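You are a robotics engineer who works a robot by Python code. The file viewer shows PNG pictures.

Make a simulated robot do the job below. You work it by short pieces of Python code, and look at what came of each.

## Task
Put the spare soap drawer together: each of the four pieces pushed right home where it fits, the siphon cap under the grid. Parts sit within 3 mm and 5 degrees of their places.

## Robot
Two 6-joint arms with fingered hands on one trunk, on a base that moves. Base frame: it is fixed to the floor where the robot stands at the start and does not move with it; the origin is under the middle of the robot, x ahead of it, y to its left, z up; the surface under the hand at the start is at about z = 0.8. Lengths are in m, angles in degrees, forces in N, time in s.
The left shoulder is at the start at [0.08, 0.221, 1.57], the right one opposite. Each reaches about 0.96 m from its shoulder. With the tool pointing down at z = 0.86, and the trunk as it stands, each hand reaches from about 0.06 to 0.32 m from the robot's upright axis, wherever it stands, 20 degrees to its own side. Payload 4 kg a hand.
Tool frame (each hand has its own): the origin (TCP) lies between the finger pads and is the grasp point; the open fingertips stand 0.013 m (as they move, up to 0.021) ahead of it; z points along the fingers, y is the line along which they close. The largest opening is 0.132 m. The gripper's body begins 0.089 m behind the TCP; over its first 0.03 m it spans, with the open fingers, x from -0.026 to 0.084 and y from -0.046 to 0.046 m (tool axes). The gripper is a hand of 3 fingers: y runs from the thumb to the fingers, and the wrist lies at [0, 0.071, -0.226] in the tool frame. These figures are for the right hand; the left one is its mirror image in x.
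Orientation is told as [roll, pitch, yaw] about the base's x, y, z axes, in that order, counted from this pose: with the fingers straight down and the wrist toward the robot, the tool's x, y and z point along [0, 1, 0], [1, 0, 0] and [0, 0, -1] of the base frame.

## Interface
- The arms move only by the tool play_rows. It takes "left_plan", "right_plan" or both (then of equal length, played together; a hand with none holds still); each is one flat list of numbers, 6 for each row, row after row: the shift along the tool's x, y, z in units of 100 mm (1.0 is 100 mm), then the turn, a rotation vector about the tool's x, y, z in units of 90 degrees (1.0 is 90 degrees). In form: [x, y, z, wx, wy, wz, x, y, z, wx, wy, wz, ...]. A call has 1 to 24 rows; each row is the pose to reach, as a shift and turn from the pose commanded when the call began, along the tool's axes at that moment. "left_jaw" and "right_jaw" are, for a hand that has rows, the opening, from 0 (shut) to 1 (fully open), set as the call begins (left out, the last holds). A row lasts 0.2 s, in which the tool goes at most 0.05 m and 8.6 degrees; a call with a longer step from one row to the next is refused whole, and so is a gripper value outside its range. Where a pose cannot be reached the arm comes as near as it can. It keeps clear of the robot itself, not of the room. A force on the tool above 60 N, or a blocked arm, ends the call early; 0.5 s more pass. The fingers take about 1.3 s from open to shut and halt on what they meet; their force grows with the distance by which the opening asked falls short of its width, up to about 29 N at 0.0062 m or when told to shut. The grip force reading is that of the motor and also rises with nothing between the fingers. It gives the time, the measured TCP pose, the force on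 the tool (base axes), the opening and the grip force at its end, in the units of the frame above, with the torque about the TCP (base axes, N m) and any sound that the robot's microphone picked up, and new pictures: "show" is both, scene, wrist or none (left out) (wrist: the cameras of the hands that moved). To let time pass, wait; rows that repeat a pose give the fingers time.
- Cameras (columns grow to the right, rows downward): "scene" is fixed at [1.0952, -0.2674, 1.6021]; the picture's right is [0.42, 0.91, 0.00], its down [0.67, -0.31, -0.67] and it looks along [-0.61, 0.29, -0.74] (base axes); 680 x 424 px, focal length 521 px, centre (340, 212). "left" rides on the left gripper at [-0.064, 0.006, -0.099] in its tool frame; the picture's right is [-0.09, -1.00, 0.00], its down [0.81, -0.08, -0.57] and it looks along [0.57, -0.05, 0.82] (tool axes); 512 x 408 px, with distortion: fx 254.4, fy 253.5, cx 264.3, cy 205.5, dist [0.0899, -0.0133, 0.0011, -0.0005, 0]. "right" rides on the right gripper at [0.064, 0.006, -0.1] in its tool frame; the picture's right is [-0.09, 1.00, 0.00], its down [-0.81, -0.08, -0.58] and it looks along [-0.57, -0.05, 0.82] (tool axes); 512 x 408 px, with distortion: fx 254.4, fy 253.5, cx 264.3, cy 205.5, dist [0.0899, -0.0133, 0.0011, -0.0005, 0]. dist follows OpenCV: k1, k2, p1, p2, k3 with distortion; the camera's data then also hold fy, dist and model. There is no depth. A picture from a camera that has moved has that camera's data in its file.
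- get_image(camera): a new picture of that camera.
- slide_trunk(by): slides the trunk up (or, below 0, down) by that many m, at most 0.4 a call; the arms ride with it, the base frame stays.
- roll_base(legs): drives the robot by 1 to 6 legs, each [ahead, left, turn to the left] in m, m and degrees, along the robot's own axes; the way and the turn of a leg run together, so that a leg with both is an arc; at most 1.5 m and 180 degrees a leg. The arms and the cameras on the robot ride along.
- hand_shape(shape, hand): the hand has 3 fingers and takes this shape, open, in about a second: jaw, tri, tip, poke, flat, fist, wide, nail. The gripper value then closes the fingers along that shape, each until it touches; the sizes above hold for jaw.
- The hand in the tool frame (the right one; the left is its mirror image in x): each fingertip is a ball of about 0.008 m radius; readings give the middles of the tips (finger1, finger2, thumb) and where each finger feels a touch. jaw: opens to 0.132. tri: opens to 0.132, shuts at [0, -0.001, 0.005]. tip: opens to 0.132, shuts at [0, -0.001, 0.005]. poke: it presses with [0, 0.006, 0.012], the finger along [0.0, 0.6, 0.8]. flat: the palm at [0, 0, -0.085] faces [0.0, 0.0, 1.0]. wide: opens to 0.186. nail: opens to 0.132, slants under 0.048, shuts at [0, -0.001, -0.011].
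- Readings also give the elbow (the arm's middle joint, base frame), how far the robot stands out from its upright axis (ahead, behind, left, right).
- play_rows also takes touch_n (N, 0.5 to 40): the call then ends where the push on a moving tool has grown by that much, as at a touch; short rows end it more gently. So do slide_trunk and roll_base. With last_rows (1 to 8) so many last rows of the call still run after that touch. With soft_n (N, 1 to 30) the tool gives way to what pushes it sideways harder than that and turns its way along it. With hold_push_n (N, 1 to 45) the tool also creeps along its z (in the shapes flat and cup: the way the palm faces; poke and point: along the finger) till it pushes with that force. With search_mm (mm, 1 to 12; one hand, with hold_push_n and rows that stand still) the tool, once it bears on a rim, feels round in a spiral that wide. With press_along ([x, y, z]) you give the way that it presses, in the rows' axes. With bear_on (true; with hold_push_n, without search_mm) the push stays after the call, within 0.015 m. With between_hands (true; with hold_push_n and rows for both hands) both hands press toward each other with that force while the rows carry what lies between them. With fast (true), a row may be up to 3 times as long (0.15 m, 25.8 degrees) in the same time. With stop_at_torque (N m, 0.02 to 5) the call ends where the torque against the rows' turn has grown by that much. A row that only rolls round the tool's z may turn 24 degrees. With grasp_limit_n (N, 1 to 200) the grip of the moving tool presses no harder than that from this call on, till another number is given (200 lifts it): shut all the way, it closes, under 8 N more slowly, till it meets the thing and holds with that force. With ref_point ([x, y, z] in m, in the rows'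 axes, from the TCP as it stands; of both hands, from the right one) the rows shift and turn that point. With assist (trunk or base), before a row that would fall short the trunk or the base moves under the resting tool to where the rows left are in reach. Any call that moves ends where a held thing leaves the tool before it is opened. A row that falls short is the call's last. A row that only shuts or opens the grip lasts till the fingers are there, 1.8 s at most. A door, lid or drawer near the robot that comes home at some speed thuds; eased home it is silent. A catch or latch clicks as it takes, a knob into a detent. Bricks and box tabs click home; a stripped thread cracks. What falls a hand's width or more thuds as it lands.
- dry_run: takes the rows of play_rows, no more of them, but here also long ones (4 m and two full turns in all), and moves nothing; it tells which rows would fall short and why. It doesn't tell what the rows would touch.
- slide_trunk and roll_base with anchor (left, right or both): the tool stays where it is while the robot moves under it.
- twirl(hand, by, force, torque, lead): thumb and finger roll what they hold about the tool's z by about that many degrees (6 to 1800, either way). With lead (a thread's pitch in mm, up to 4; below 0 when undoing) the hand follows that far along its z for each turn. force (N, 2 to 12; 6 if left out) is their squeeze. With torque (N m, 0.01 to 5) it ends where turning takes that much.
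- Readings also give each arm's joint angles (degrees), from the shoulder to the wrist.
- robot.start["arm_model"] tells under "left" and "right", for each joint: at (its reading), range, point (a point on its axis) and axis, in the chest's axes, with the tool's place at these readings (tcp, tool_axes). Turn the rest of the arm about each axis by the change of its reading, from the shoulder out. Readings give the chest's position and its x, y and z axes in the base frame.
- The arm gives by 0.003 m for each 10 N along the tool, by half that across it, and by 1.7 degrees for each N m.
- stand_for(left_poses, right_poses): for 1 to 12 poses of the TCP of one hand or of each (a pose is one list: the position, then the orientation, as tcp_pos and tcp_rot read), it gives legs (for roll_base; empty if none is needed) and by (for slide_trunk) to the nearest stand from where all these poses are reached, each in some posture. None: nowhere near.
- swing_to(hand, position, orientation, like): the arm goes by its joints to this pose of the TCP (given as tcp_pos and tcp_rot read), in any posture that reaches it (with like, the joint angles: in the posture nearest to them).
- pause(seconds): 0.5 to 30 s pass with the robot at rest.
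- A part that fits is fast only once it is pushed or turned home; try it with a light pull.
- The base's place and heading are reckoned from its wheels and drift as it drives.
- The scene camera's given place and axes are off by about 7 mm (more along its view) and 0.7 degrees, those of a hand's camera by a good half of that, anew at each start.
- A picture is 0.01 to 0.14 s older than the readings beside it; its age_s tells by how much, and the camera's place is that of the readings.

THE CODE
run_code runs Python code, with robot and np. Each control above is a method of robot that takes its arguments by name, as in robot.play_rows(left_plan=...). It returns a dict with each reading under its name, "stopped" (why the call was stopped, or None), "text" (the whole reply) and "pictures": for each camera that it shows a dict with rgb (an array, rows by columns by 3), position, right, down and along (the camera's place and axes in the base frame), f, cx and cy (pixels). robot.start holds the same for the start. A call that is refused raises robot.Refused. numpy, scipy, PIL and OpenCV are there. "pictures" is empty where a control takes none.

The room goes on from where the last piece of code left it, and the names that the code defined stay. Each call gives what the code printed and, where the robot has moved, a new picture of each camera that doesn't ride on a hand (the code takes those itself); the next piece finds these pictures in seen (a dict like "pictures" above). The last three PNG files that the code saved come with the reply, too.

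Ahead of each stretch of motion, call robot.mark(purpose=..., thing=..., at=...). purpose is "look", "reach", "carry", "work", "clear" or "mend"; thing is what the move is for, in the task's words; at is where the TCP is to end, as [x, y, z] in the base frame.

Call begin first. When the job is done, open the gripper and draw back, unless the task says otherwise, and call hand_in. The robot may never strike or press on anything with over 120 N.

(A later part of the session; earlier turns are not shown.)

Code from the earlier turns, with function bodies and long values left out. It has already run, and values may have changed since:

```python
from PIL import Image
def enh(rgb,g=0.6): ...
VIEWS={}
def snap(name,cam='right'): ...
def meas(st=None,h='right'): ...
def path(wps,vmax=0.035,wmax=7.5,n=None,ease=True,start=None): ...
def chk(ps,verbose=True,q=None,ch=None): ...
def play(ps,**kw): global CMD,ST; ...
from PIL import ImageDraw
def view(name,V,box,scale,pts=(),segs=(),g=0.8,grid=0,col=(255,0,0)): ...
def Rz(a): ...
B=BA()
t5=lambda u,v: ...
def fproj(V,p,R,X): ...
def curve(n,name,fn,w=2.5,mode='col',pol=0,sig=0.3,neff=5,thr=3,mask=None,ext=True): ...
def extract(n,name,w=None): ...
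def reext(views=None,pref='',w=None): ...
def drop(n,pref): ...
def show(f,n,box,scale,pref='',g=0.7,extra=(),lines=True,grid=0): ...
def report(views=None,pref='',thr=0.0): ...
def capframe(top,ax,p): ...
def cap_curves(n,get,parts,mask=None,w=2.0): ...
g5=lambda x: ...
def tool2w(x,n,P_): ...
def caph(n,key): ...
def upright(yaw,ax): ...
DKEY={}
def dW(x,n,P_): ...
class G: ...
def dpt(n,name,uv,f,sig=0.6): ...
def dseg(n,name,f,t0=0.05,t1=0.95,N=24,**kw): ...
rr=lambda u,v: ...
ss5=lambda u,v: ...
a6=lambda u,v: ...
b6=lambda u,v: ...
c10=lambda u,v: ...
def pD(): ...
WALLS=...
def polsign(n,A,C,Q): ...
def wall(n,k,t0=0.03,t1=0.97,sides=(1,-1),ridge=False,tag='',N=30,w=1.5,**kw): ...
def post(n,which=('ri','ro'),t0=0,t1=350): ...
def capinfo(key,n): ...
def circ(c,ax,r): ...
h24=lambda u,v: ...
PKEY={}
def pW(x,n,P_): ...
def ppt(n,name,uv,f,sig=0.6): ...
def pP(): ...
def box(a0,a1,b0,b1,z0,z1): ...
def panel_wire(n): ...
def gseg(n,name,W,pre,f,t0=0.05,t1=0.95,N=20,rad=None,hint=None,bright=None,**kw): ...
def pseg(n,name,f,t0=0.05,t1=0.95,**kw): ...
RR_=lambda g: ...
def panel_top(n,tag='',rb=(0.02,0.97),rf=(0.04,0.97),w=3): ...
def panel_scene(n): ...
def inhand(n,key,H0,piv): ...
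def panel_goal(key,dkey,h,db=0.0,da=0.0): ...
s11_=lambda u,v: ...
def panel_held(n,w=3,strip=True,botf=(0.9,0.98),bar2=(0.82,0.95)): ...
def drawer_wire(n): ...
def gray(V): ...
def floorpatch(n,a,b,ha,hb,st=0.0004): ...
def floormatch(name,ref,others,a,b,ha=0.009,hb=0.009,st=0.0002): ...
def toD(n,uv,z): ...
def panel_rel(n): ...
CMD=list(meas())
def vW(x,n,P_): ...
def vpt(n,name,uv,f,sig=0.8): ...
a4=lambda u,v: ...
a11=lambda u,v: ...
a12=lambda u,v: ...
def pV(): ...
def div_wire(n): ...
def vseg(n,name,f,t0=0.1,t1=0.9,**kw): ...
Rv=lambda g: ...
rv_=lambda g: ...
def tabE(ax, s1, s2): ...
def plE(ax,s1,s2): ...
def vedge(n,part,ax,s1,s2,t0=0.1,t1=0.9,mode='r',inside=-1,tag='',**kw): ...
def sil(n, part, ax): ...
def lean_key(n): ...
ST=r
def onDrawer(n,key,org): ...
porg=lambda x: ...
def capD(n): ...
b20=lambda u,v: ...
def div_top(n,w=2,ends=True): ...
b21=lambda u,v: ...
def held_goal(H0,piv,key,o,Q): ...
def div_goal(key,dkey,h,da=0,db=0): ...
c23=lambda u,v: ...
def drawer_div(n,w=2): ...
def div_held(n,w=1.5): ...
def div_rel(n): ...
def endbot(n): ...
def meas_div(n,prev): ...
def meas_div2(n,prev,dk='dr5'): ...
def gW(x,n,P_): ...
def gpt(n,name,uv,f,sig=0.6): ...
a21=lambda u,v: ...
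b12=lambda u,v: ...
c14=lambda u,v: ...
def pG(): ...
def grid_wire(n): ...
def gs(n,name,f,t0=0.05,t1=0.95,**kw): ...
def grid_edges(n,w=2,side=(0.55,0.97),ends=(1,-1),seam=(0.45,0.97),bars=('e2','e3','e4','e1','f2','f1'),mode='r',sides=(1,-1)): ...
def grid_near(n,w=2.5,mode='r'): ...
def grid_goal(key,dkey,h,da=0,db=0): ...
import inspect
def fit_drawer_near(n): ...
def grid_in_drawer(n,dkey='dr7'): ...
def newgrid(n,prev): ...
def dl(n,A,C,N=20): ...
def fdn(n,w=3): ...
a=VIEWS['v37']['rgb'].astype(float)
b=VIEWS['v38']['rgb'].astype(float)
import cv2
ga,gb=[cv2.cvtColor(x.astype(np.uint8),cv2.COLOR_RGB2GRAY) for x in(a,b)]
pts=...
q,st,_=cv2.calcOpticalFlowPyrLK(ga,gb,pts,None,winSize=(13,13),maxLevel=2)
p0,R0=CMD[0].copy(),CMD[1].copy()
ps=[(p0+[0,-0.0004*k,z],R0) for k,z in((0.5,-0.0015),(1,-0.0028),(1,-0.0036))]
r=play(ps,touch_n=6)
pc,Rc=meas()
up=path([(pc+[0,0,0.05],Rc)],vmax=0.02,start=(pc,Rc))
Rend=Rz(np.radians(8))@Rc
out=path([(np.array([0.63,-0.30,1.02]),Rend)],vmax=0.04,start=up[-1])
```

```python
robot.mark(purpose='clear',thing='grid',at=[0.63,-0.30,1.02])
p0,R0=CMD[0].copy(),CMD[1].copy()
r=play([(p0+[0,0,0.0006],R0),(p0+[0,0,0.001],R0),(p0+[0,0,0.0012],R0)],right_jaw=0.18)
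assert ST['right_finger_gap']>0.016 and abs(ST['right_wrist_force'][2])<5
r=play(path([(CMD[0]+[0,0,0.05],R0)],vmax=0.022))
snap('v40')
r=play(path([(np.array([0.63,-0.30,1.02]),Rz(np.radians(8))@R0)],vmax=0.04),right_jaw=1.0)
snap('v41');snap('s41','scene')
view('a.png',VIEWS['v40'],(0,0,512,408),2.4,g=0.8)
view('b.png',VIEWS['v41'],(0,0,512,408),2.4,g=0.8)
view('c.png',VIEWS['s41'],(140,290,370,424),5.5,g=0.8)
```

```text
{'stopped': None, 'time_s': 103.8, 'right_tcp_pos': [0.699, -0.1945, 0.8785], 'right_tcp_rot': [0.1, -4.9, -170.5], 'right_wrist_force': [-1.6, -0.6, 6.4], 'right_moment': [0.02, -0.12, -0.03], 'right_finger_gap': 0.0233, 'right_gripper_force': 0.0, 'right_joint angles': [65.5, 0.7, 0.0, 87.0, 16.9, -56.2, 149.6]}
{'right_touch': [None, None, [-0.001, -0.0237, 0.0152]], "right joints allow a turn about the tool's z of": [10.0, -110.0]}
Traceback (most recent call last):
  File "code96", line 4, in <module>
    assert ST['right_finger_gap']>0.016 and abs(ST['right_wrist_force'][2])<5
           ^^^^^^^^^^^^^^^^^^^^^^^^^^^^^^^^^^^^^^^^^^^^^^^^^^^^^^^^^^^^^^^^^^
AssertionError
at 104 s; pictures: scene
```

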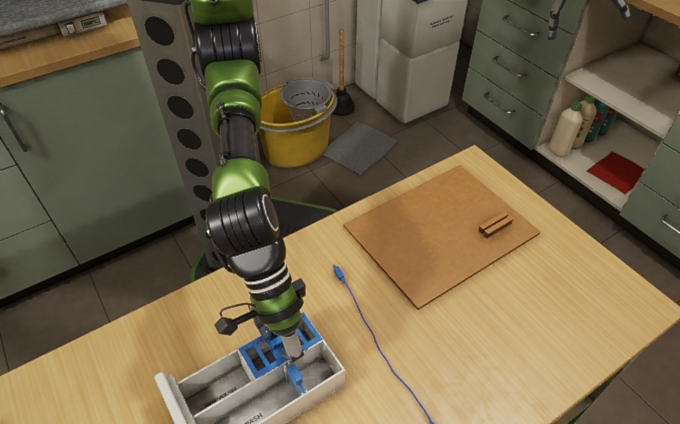

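```python
R0=CMD[1].copy()
r=play(path([(CMD[0]+[0,0,0.05],R0)],vmax=0.022))
snap('v40')
r=play(path([(np.array([0.63,-0.30,1.02]),Rz(np.radians(8))@R0)],vmax=0.04),right_jaw=1.0)
snap('v41');snap('s41','scene')
view('a.png',VIEWS['v40'],(0,0,512,408),2.4,g=0.8)
view('b.png',VIEWS['v41'],(0,0,512,408),2.4,g=0.8)
view('c.png',VIEWS['s41'],(140,290,370,424),5.5,g=0.8)
```

```text
{'stopped': None, 'time_s': 105.2, 'right_tcp_pos': [0.6984, -0.1952, 0.9258], 'right_tcp_rot': [0.1, -5.1, -170.3], 'right_wrist_force': [0.6, -0.6, 0.5], 'right_moment': [0.01, 0.02, 0.05], 'right_finger_gap': 0.0224, 'right_gripper_force': 0.0, 'right_joint angles': [65.6, 0.0, 0.0, 96.0, 15.6, -64.4, 152.1]}
{"right joints allow a turn about the tool's z of": [10.0, -90.0]}
{'stopped': None, 'time_s': 106.9, 'right_tcp_pos': [0.6312, -0.299, 1.0206], 'right_tcp_rot': [0.0, -5.3, -162.3], 'right_wrist_force': [0.6, -0.3, -0.8], 'right_moment': [0.03, 0.02, -0.01], 'right_finger_gap': 0.1319, 'right_gripper_force': 0.1, 'right_joint angles': [85.3, 0.0, 0.0, 111.7, 27.0, -88.9, 132.2]}
{"right joints allow a turn about the tool's z of": [30.0, -40.0]}
at 107 s; pictures: scene, a.png, b.png, c.png
```

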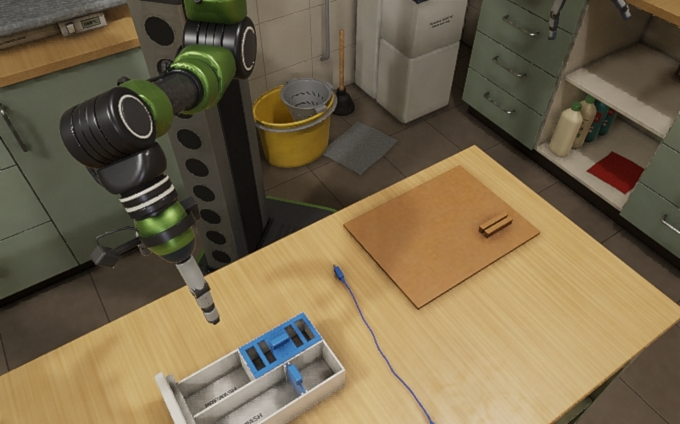

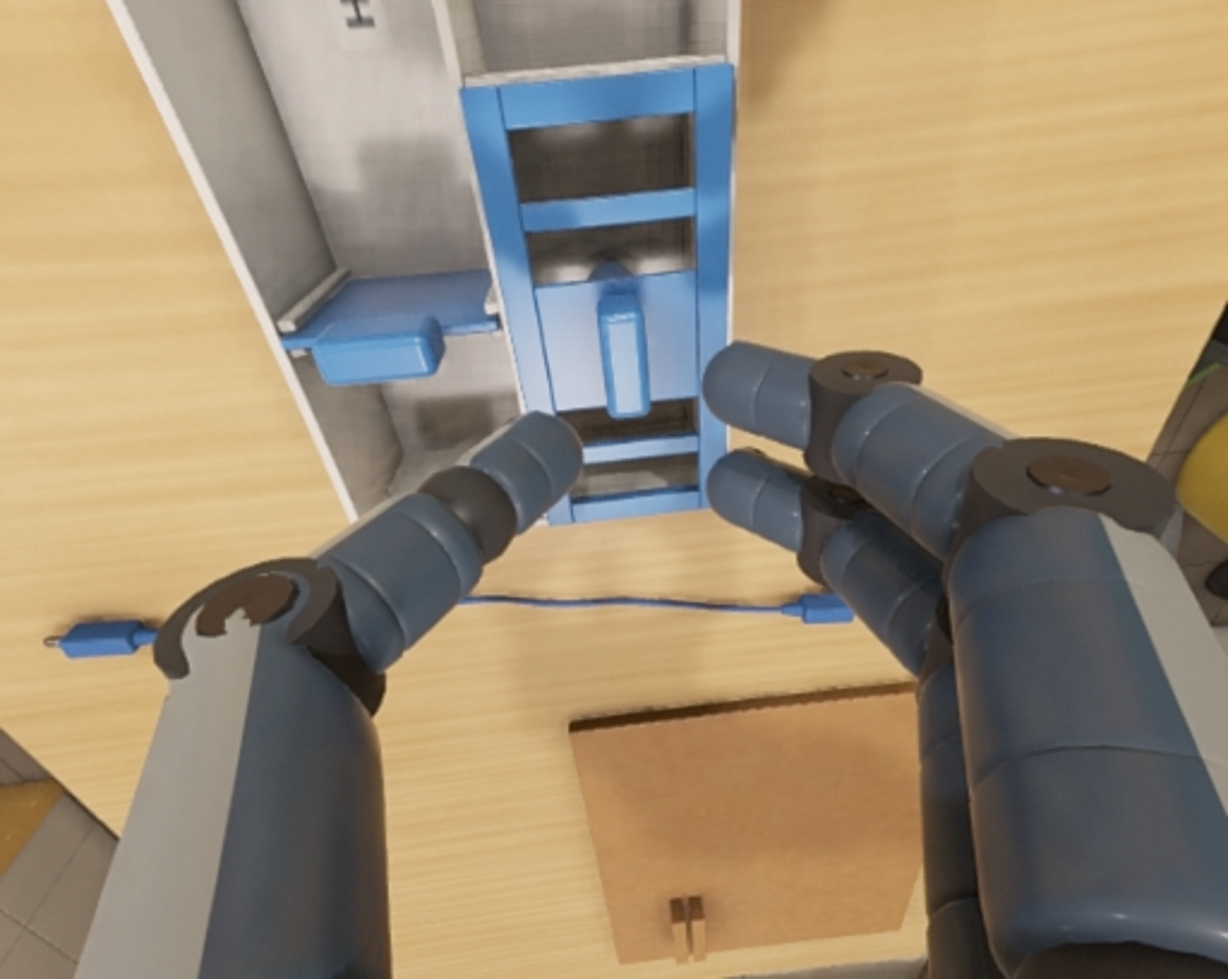

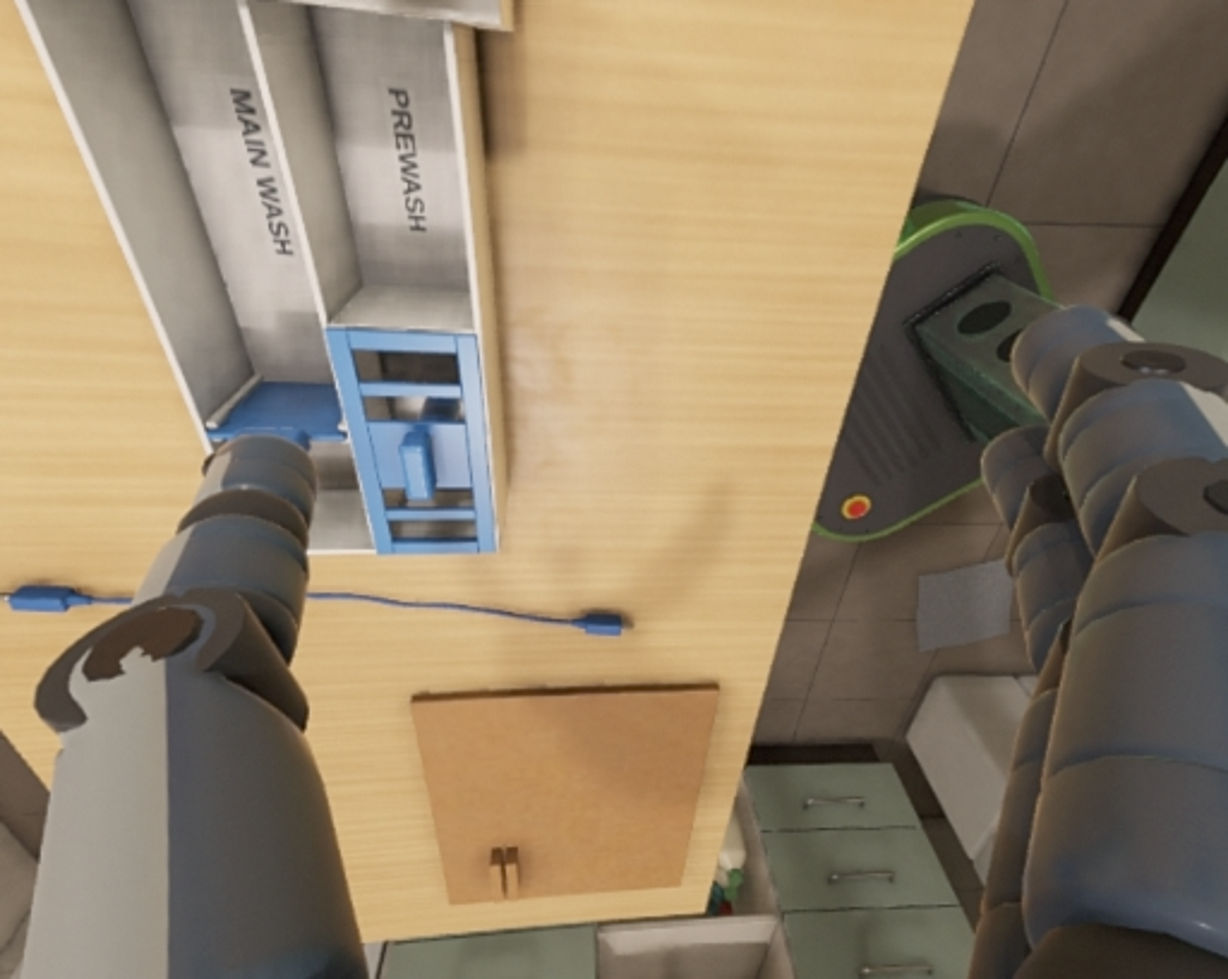

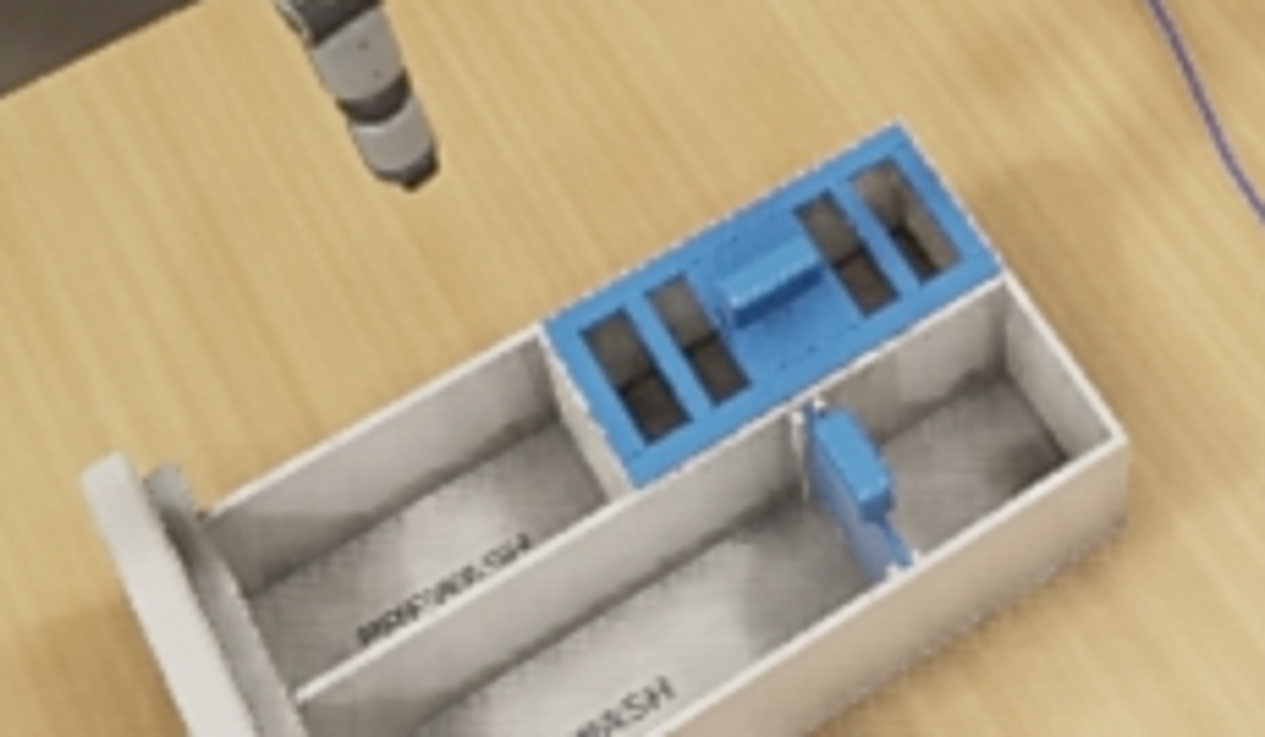

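```python
for n in('v40','v41'): B.addview(n)
B.addview('s41')
B.x['dr9']=B.x['dr8'].copy();B.pr['dr9']=(B.x['dr8'].copy(),np.array([0.005,0.005,0.03]))
for n in('v40','v41','s41'): DKEY[n]='dr9'
def wires(n,b0=0,b1=-0.2297):
    g=G(B.x);return [dl(n,*WALLS[k](g,o)) for k in 'BC' for o in(1,-1)]+[dl(n,(a+o*0.0014,b0,g.zt),(a+o*0.0014,b1,g.zt)) for a in(0,g.aN,g.aF) for o in(1,-1)]
show('a.png','v40',(30,0,330,240),4,extra=wires('v40',0,-0.14))
show('b.png','v41',(0,0,240,250),4.4,extra=wires('v41'))
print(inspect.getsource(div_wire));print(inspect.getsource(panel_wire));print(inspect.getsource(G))
print(list(B.x.keys()))
```

```text
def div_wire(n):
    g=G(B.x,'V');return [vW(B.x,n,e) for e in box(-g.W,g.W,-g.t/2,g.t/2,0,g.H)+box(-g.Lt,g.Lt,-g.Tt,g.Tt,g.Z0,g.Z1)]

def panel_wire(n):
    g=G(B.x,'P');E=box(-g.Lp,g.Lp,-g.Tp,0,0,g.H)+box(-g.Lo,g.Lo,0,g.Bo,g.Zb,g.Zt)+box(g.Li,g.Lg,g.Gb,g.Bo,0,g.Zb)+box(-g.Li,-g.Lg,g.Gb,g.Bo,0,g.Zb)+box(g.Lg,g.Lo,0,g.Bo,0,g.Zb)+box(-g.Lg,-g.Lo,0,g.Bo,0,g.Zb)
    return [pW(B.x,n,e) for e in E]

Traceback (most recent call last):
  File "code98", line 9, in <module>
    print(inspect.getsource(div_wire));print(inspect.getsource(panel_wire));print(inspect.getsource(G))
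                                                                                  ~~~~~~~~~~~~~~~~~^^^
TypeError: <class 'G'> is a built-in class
at 107 s; pictures: a.png, b.png
```

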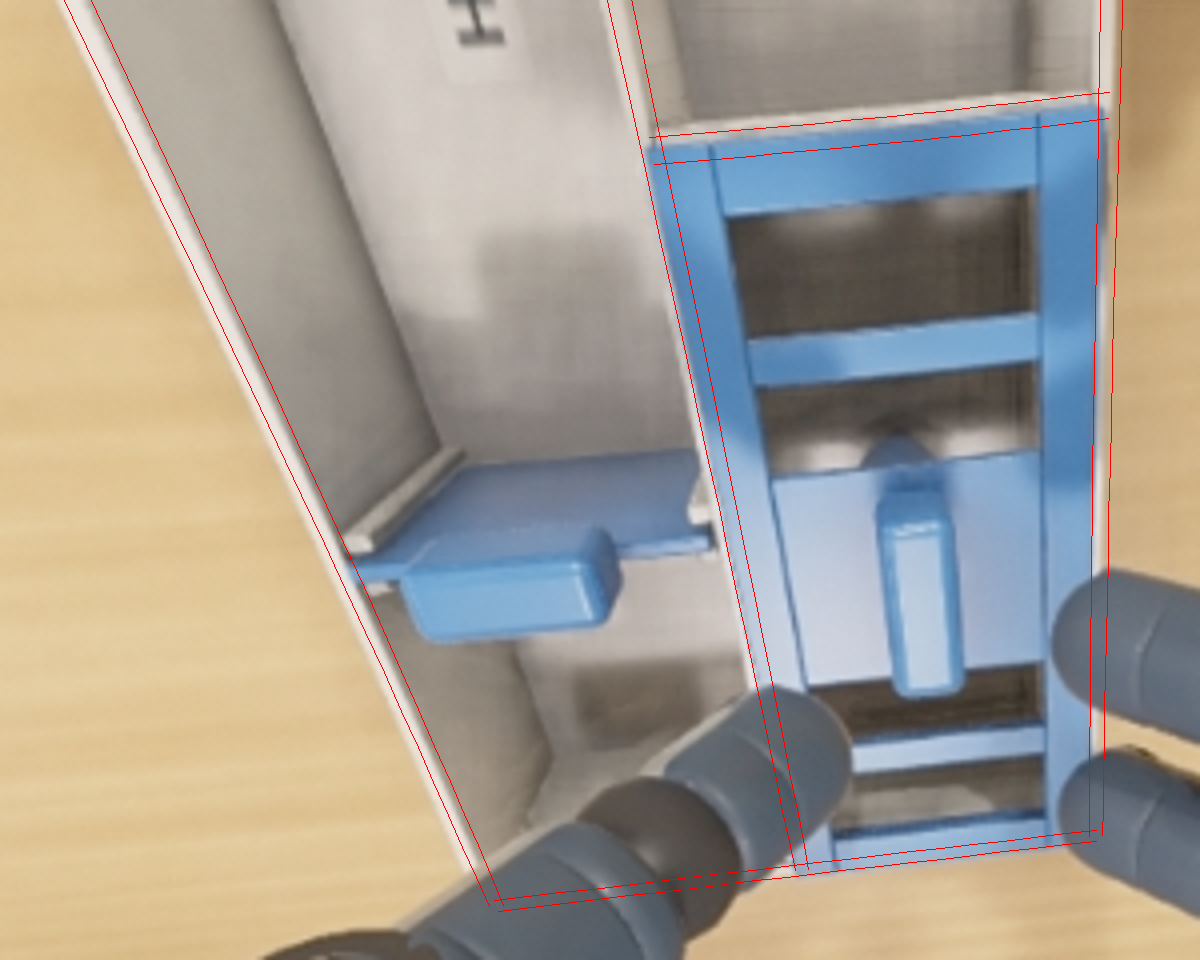

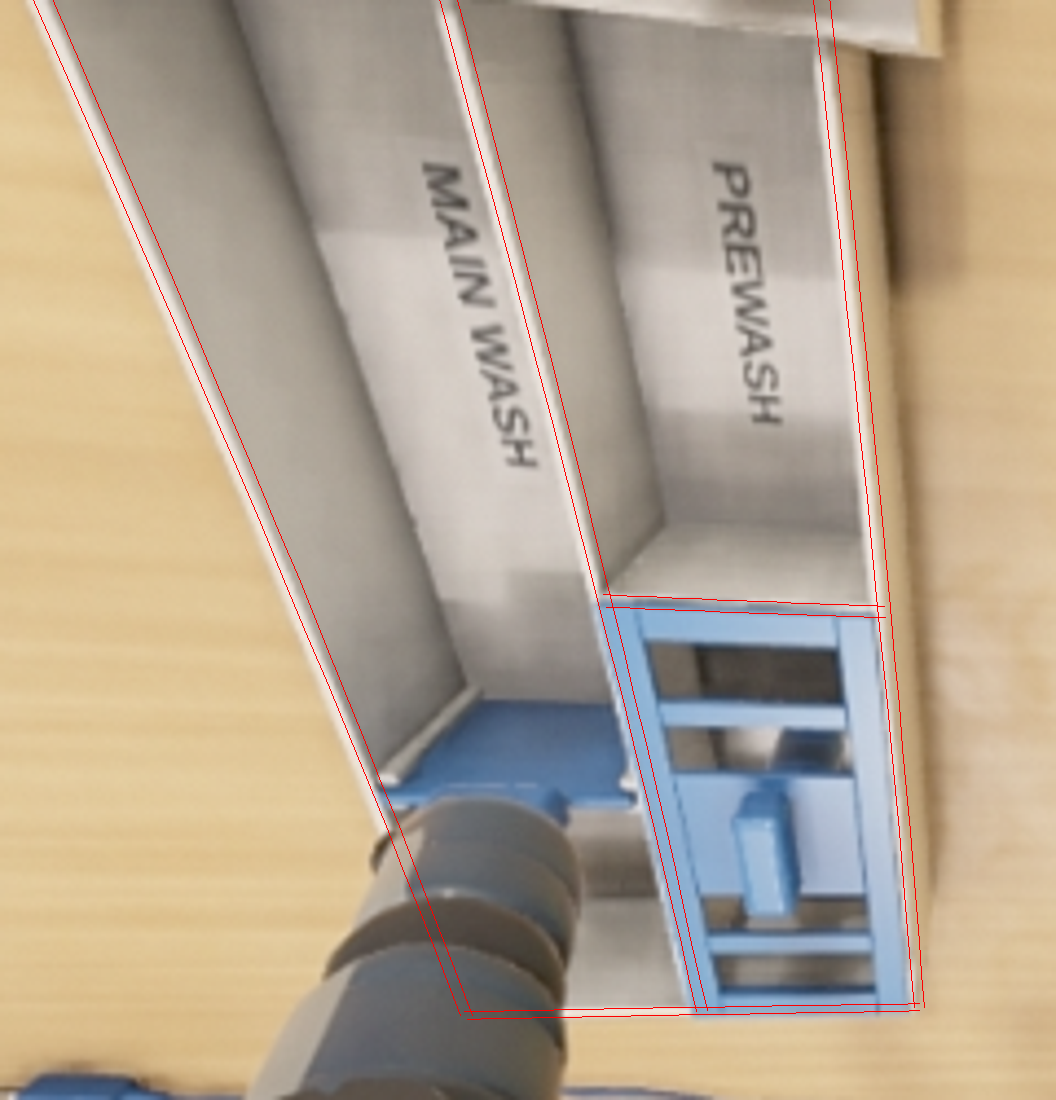

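```python
wall('v40','F',0.08,0.55,w=2.5);wall('v40','M',0.54,0.6,N=8,w=2.5,neff=4);wall('v40','N',0.54,0.59,N=8,w=2.5,neff=4);wall('v40','C',0.1,0.9,sides=(-1,),w=2);wall('v40','r4',0.25,0.75,N=5,w=1.8,neff=2)
wall('v41','F',0.33,0.9,w=2.5);wall('v41','M',0.55,0.9,w=2.5);wall('v41','N',0.55,0.88,w=2.5);wall('v41','B',0.52,0.85,N=10,w=2,ridge=True)
for k,t0,t1 in(('F',0.03,0.5),('M',0.55,0.9),('N',0.55,0.9),('B',0.55,0.95)): wall('s41',k,t0,t1,ridge=True,w=2)
B.solve(['dr9','d_v40','d_v41']);reext(['v40','v41','s41'],w=1.3);B.solve(['dr9','d_v40','d_v41']);report(['v40','v41','s41']);print(B.x['dr9'])
g=G(B.x);gv=G(B.x,'V');gg_=G(B.x,'G');gp=G(B.x,'P')
print('div',{k:round(getattr(gv,k)*1e3,1) for k in('W','t','H','Lt','Tt','Z0','Z1')})
print([k for k in B.x])
zf=0.8035
def seat_div(n): return [dW(B.x,n,np.array(e)+[g.aF/2,g.bS,zf]) for e in box(-gv.W,gv.W,-gv.t/2,gv.t/2,0,gv.H)+box(-gv.Lt,gv.Lt,-gv.Tt,gv.Tt,gv.Z0,gv.Z1)]
def seat_grid(n): return [dW(B.x,n,np.array(e)+[g.aN/2,g.bC/2,g.zt-0.0063]) for e in box(-gg_.Wb,gg_.Wb,-gg_.La,gg_.La,gg_.H-gg_.tp,gg_.H)+box(-gg_.Tt,gg_.Tt,-gg_.Lt,gg_.Lt,gg_.H,gg_.Z1)]
def sh(f,n,bx,sc,E):
    V=VIEWS[n];p,R=B.cam(n);view(f,V,bx,sc,segs=[fproj(V,p,R,np.array(e)) for e in E],g=0.8)
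sh('a.png','v40',(100,10,320,230),5,seat_div('v40')+seat_grid('v40'))
sh('b.png','v41',(70,120,220,240),8,seat_div('v41')+seat_grid('v41'))
sh('c.png','s41',(225,300,355,410),9,seat_div('s41')+seat_grid('s41'))
```

```text
Traceback (most recent call last):
  File "code17", line 45, in solve
    t=Tr(s.x);t.used=set();fn(t,*(s.cam(n,t) if n else (None,None)))
                           ~~^^^^^^^^^^^^^^^^^^^^^^^^^^^^^^^^^^^^^^^
  File "code20", line 32, in o
    def o(x,p,R): return ((fproj(V,p,R,fn(x,p)[ok])-ob)*nn).sum(1)*sc
                                       ~~^^^^^
  File "code20", line 61, in f
    top,ax=get(x);r,h,e=x['capdim'];ax,a,b,D=capframe(top,ax,p);t=np.radians(np.linspace(t0,t1,N))
                                             ~~~~~~~~^^^^^^^^^^
  File "code20", line 57, in capframe
    ax=ax/np.linalg.norm(ax);d=p-top;d=d-ax*(d@ax);D=np.linalg.norm(d);a=d/D;return ax,a,np.cross(ax,a),D
          ~~~~~~~~~~~~~~^^^^
ValueError: setting an array element with a sequence. The requested array has an inhomogeneous shape after 3 dimensions. The detected shape was (5, 2, 3) + inhomogeneous part.
at 107 s; pictures: none, as the robot has not moved
```

```python
up=np.array([0,0,1.])
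B.solve(['dr9','d_v40','d_v41']);reext(['v40','v41','s41'],w=1.3);B.solve(['dr9','d_v40','d_v41']);report(['v40','v41','s41']);print(B.x['dr9'])
g=G(B.x);gv=G(B.x,'V');gg_=G(B.x,'G');gp=G(B.x,'P')
print('div',{k:round(float(getattr(gv,k))*1e3,1) for k in('W','t','H','Lt','Tt','Z0','Z1')})
print([k for k in B.x])
zf=0.8035
def seat_div(n): return [dW(B.x,n,np.array(e)+[g.aF/2,g.bS,zf]) for e in box(-gv.W,gv.W,-gv.t/2,gv.t/2,0,gv.H)+box(-gv.Lt,gv.Lt,-gv.Tt,gv.Tt,gv.Z0,gv.Z1)]
def seat_grid(n): return [dW(B.x,n,np.array(e)+[g.aN/2,g.bC/2,g.zt-0.0063]) for e in box(-gg_.Wb,gg_.Wb,-gg_.La,gg_.La,gg_.H-gg_.tp,gg_.H)+box(-gg_.Tt,gg_.Tt,-gg_.Lt,gg_.Lt,gg_.H,gg_.Z1)]
def sh(f,n,bx,sc,E):
    V=VIEWS[n];p,R=B.cam(n);view(f,V,bx,sc,segs=[fproj(V,p,R,np.array(e)) for e in E],g=0.8)
sh('a.png','v40',(100,10,320,230),5,seat_div('v40')+seat_grid('v40'))
sh('b.png','v41',(70,120,220,240),8,seat_div('v41')+seat_grid('v41'))
sh('c.png','s41',(225,300,355,410),9,seat_div('s41')+seat_grid('s41'))
```

```text
rms 0.3403201845211138 it 4
rms 0.25236080945847167 it 3
v40/d_F+ n30 0.11±0.18 | v40/d_F- n30 -0.18±0.18 | v40/d_M+ n5 -0.04±0.04 | v40/d_M- n5 0.18±0.08 | v40/d_N+ n3 -0.03±0.03 | v40/d_N- n3 -0.03±0.09 | v40/d_C- n19 -0.17±0.40 | v40/d_r4+ n5 0.25±0.02 | v40/d_r4- n5 0.26±0.27 | v41/d_F+ n30 0.04±0.11 | v41/d_F- n30 -0.11±0.06 | v41/d_M+ n30 0.01±0.13 | v41/d_M- n30 0.06±0.09 | v41/d_N+ n30 0.07±0.11 | v41/d_N- n30 -0.03±0.09 | v41/d_Bc n8 -0.03±0.05 | s41/d_Fc n30 -0.01±0.08 | s41/d_Mc n30 -0.13±0.10 | s41/d_Nc n30 -0.03±0.04 | s41/d_Bc n30 0.07±0.04
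[ 0.7182 -0.1285  0.1521]
div {'W': 28.0, 't': 2.9, 'H': 54.7, 'Lt': 13.4, 'Tt': 5.7, 'Z0': 55.1, 'Z1': 72.8}
['mount', 'scene', 'odo', 'd_v1', 'd_v2', 'd_v3', 'd_r0', 'm1', 'm2', 'm3', 'm4', 't1', 'Ato', 'Ati', 'Abo', 'Bti', 'Bto', 'Bbo', 'cap', 'd_v4', 'd_v5', 'capdim', 'cap0', 'caph', 'd_v6', 'dr', 'Dzt', 'Dzf', 'Dzp', 'Dzr', 'DaN', 'DaF', 'DaP', 'DfN', 'DfF', 'DbC', 'DbF', 'DbP', 'DbS', 'Dt', 'Dtf', 'Drt', 'Drg', 'Drd', 'Dro', 'Dri', 'Dzb', 'caph6', 'd_v7', 'caph7', 'd_v8', 'd_v9', 'd_v10', 'PLo', 'PLg', 'PLi', 'PBo', 'PGb', 'PZb', 'PZt', 'PLp', 'PTp', 'PH', 'PR', 'pan0', 'd_v11', 'PLb', 'd_v12', 'd_v13', 'dr2', 'ph13', 'd_v14', 'ph14', 'PSl', 'PSz0', 'PSz1', 'PSp', 'd_v15', 'ph15', 'txt0', 'txt1', 'txt2', 'd_v16', 'dr3', 'ph16', 'd_v17', 'd_v18', 'VW', 'VH', 'Vt', 'VLt', 'VTt', 'VZ0', 'VZ1', 'VR', 'Vr', 'div0', 'lean_v1', 'lean_v2', 'lean_v3', 'lean_v4', 'lean_v11', 'lean_v12', 'lean_v13', 'd_v19', 'dr4', 'pd', 'capd', 'd_v20', 'lean_v20', 'd_v21', 'lean_v21', 'd_v22', 'vh22', 'd_v23', 'vh23', 'd_v24', 'vh24', 'd_v25', 'vh25', 'd_v26', 'd_v27', 'dr5', 'vh27', 'd_v28', 'vh28', 'dr6', 'd_v29', 'vh29', 'GLa', 'GWb', 'GH', 'Gtp', 'GSa', 'GSb', 'GWi', 'Ge1', 'Ge2', 'Ge3', 'Ge4', 'Gf1', 'Gf2', 'Gf3', 'Gf4', 'GLt', 'GTt', 'GZ1', 'GR', 'Gha', 'Ghb', 'grid0', 'd_v30', 'd_v31', 'd_v32', 'dr7', 'gh32', 'd_v33', 'gh33', 'd_v34', 'gh34', 'd_v35', 'gh35', 'd_v36', 'gh36', 'dr8', 'd_v40', 'd_v41', 'dr9']
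at 107 s; pictures: a.png, b.png, c.png
```

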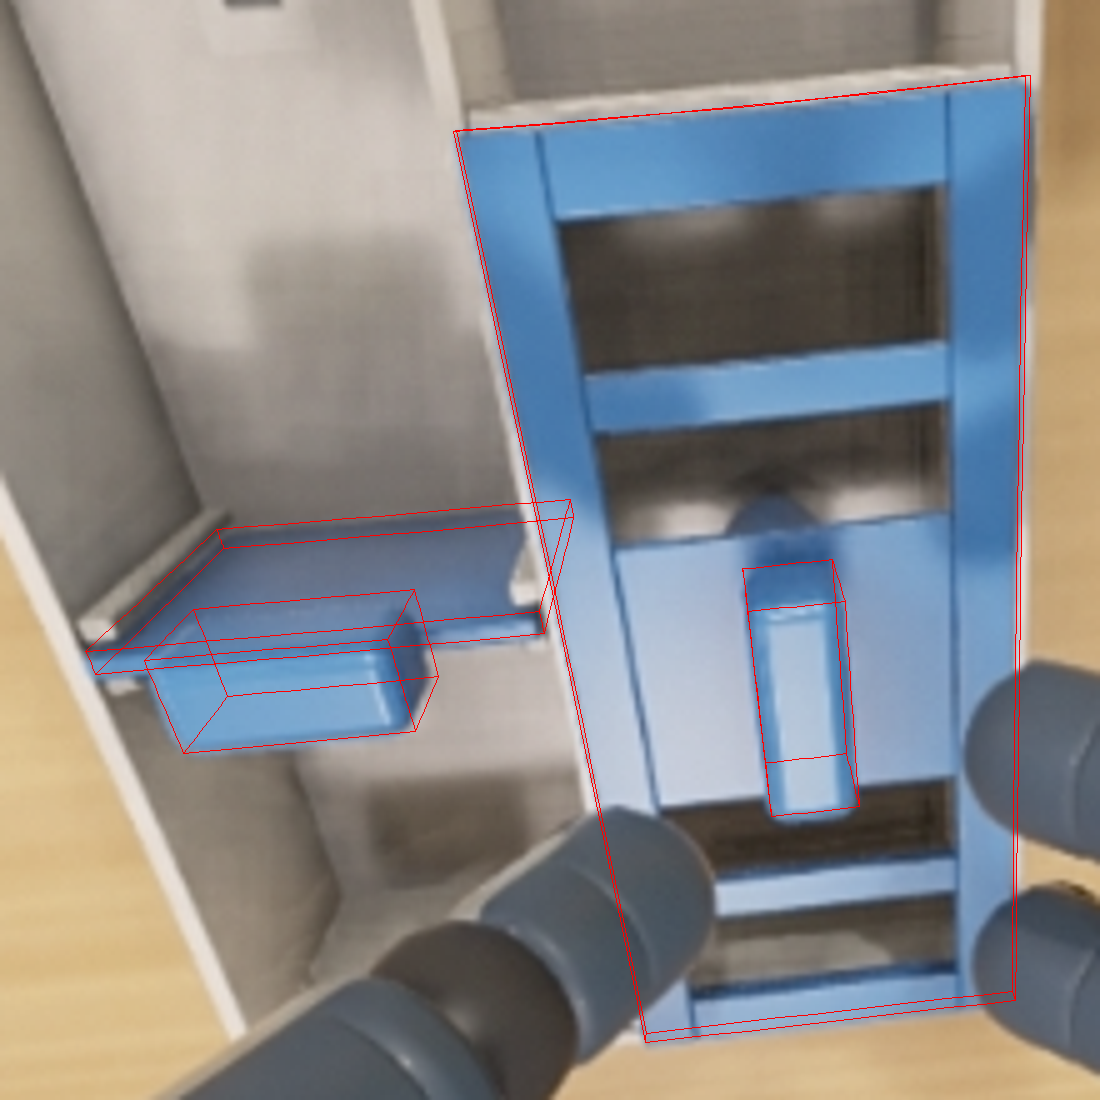

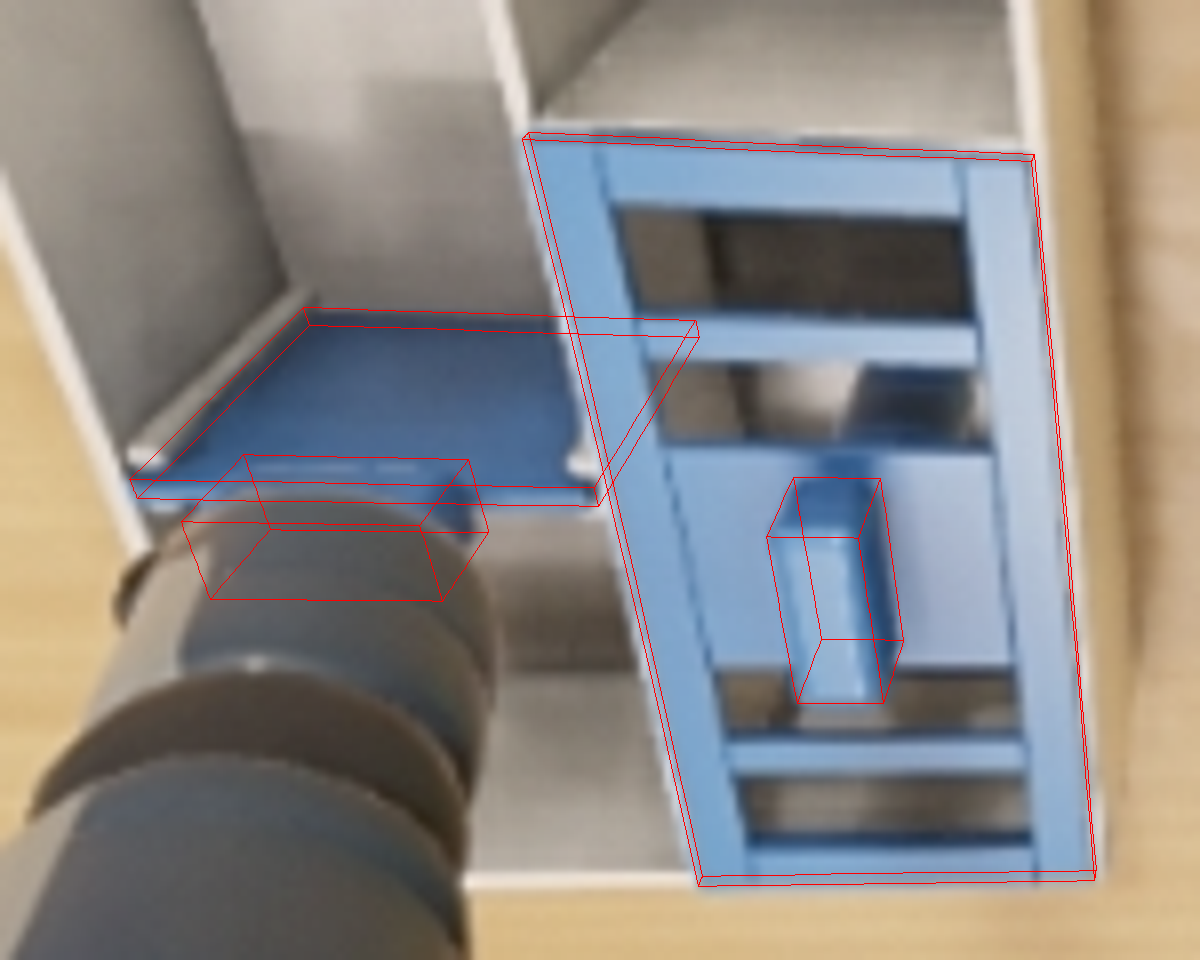

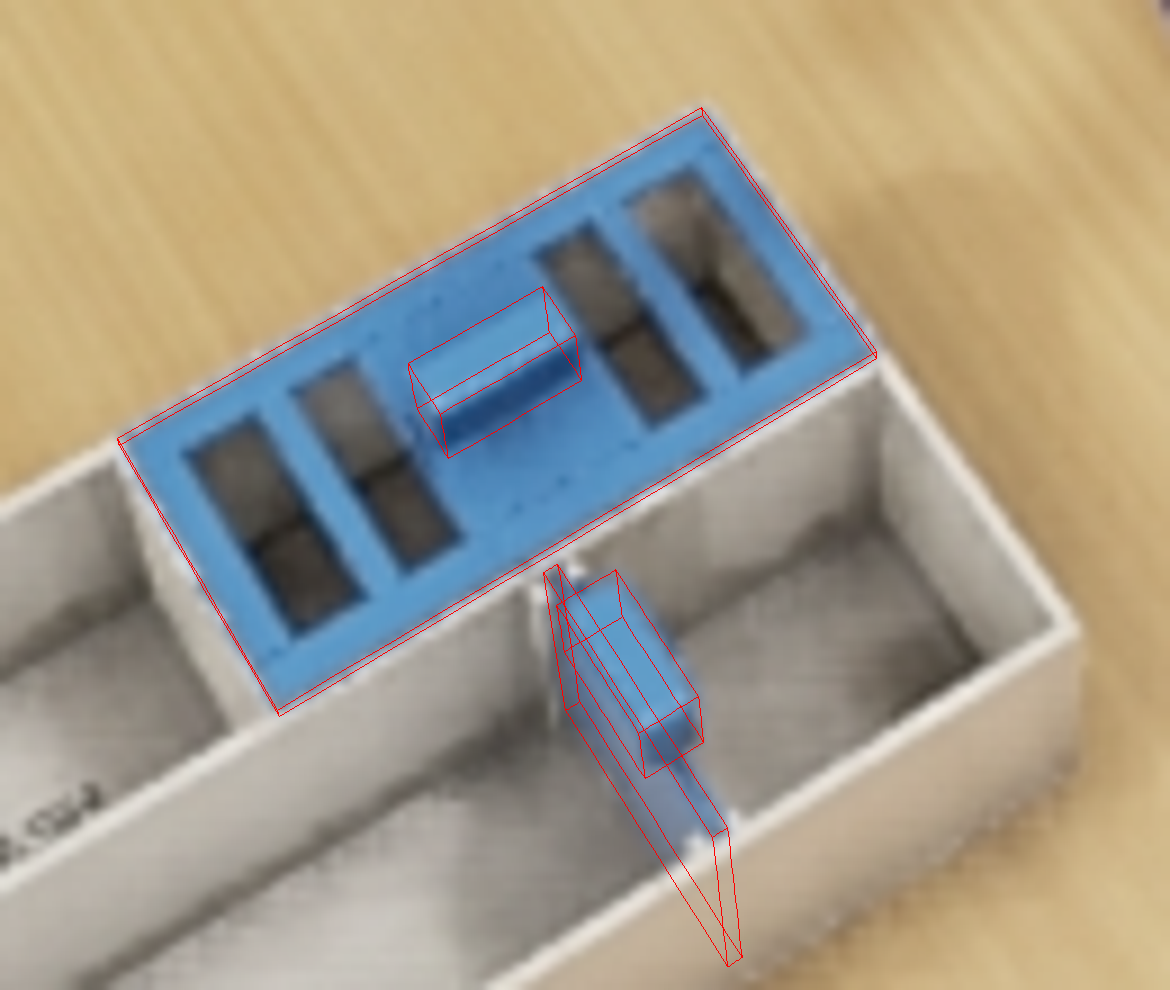

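```python
print('drawer start',B.x['dr'],'end',B.x['dr9'],'pd',B.x['pd'])
tiles=[]
for n in['v1','v2','v3','v4','v11','v12','v13','v19','v20','v21']:
    try:
        V=VIEWS[n];p,R=B.cam(n);uv=fproj(V,p,R,np.vstack(div_wire(n)))
    except Exception as e:
        print(n,'skip',repr(e)[:60]);continue
    c=(uv.min(0)+uv.max(0))/2;s=max(uv.max(0)-uv.min(0))*0.75
    im=Image.fromarray(enh(V['rgb'],0.75)).crop((int(c[0]-s),int(c[1]-s),int(c[0]+s),int(c[1]+s))).resize((320,320),Image.BICUBIC)
    d_=Rz(0).T@(p-np.vstack(div_wire(n)).mean(0));ImageDraw.Draw(im).text((4,4),'%s %s'%(n,np.round(d_,2)),fill=(255,0,0));tiles.append(im)
W=Image.new('RGB',(320*4,320*3))
for i,t in enumerate(tiles): W.paste(t,((i%4)*320,(i//4)*320))
W.save('a.png')
print({k:(v if isinstance(v,str) else 'fn') for k,v in PKEY.items()} if 'PKEY' in globals() else None)
view('b.png',VIEWS['s41'],(145,360,225,424),12,g=0.9)
view('c.png',VIEWS['v41'],(90,0,230,50),9,g=0.9)
```

```text
drawer start [ 0.7173 -0.126   0.1448] end [ 0.7182 -0.1285  0.1521] pd [ 0.0012 -0.0001  0.0018  0.004  -0.0012 -0.0012]
{'v14': 'fn', 's14': 'fn', 'v15': 'fn', 's15': 'fn', 'v16': 'fn', 's16': 'fn', 'v19': 'fn', 's19': 'fn'}
at 107 s; pictures: a.png, b.png, c.png
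```

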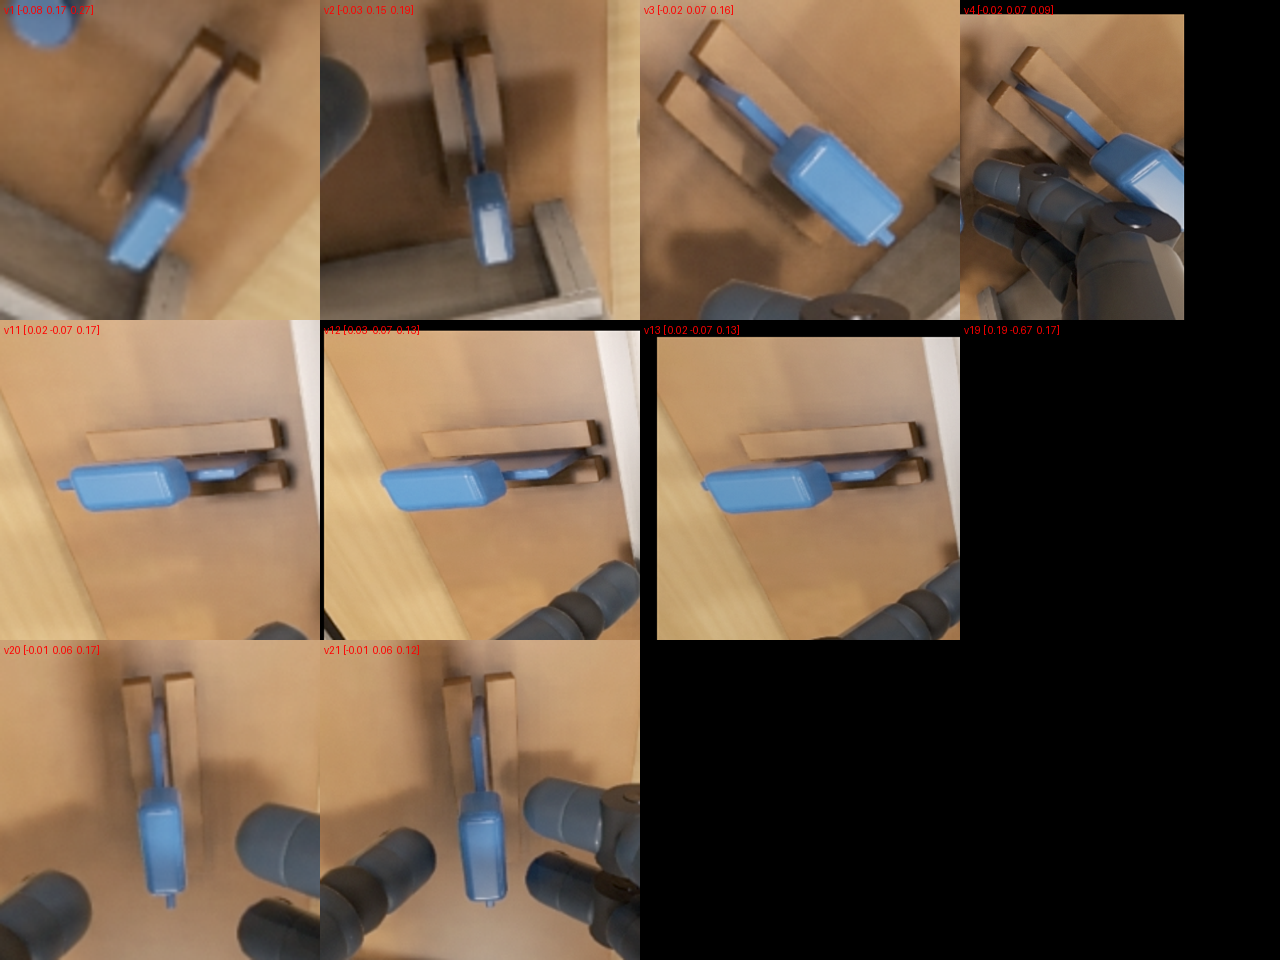

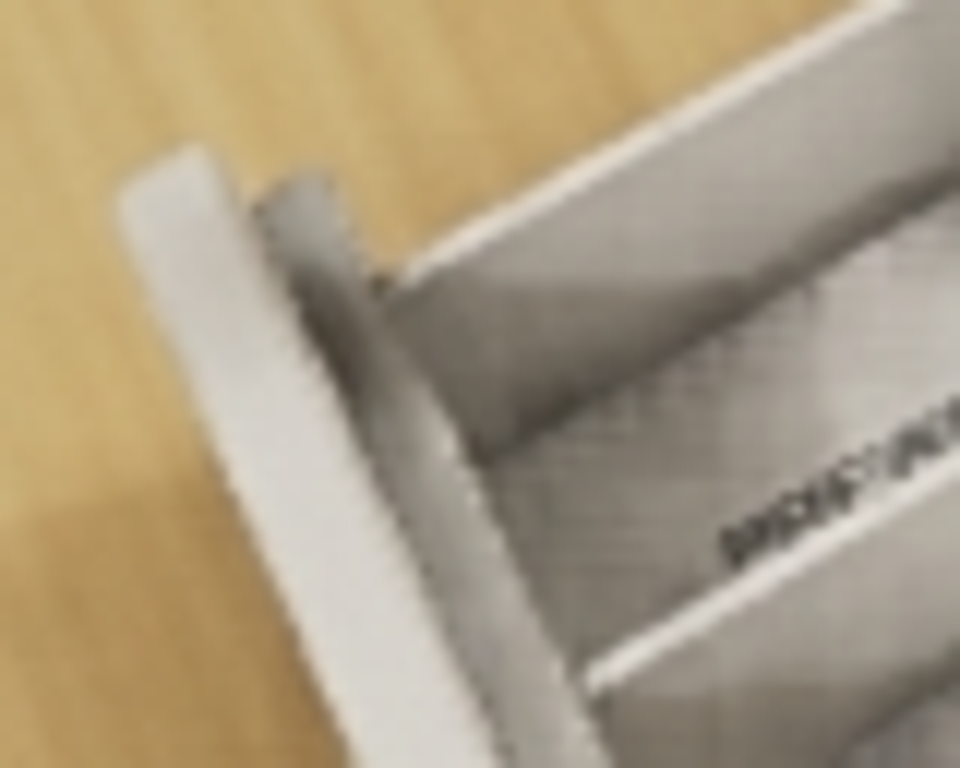

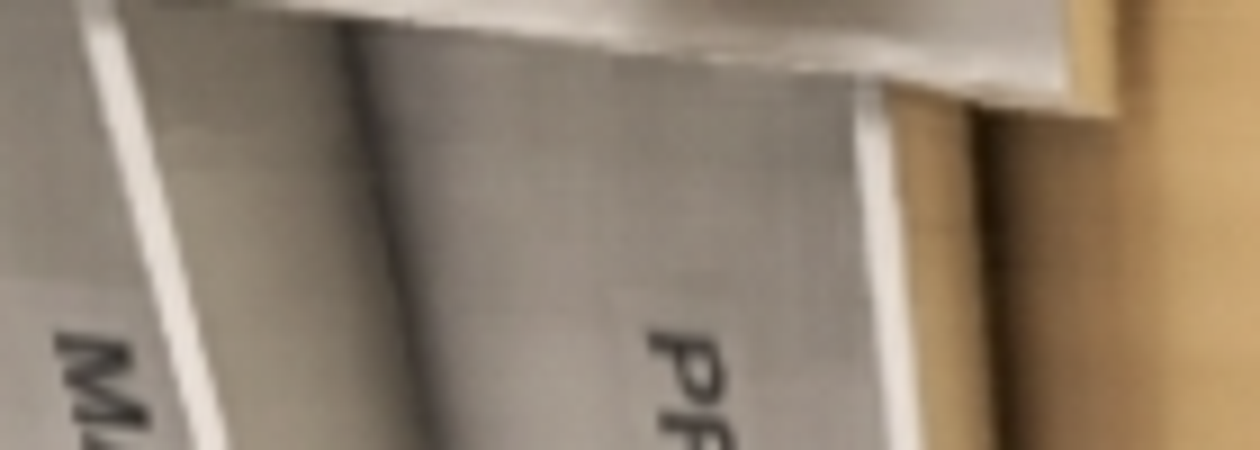

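```python
def relpanel(n):
    # panel as seated in view v19, carried over to the drawer's present pose
    d0=B.x[DKEY['v19']];d1=B.x['dr9'];out=[]
    for e in panel_wire('v19'):
        L=(np.array(e)-[d0[0],d0[1],0])@Rz(d0[2]);out.append(L@Rz(d1[2]).T+[d1[0],d1[1],0])
    return out
E=relpanel('s41')
sh('a.png','s41',(145,360,225,424),12,E[:24])
E2=[e for e in E if (((np.array(e)-B.cam('v41')[0])@B.cam('v41')[1])[:,2]>0.08).all()]
sh('b.png','v41',(90,0,230,50),9,E2[:24])
print(ST['right_tcp_pos'],ST['right_finger_gap'],ST['left_finger_gap'])
```

```text
[0.6312, -0.299, 1.0206] 0.1319 0.1321
at 107 s; pictures: a.png, b.png
```

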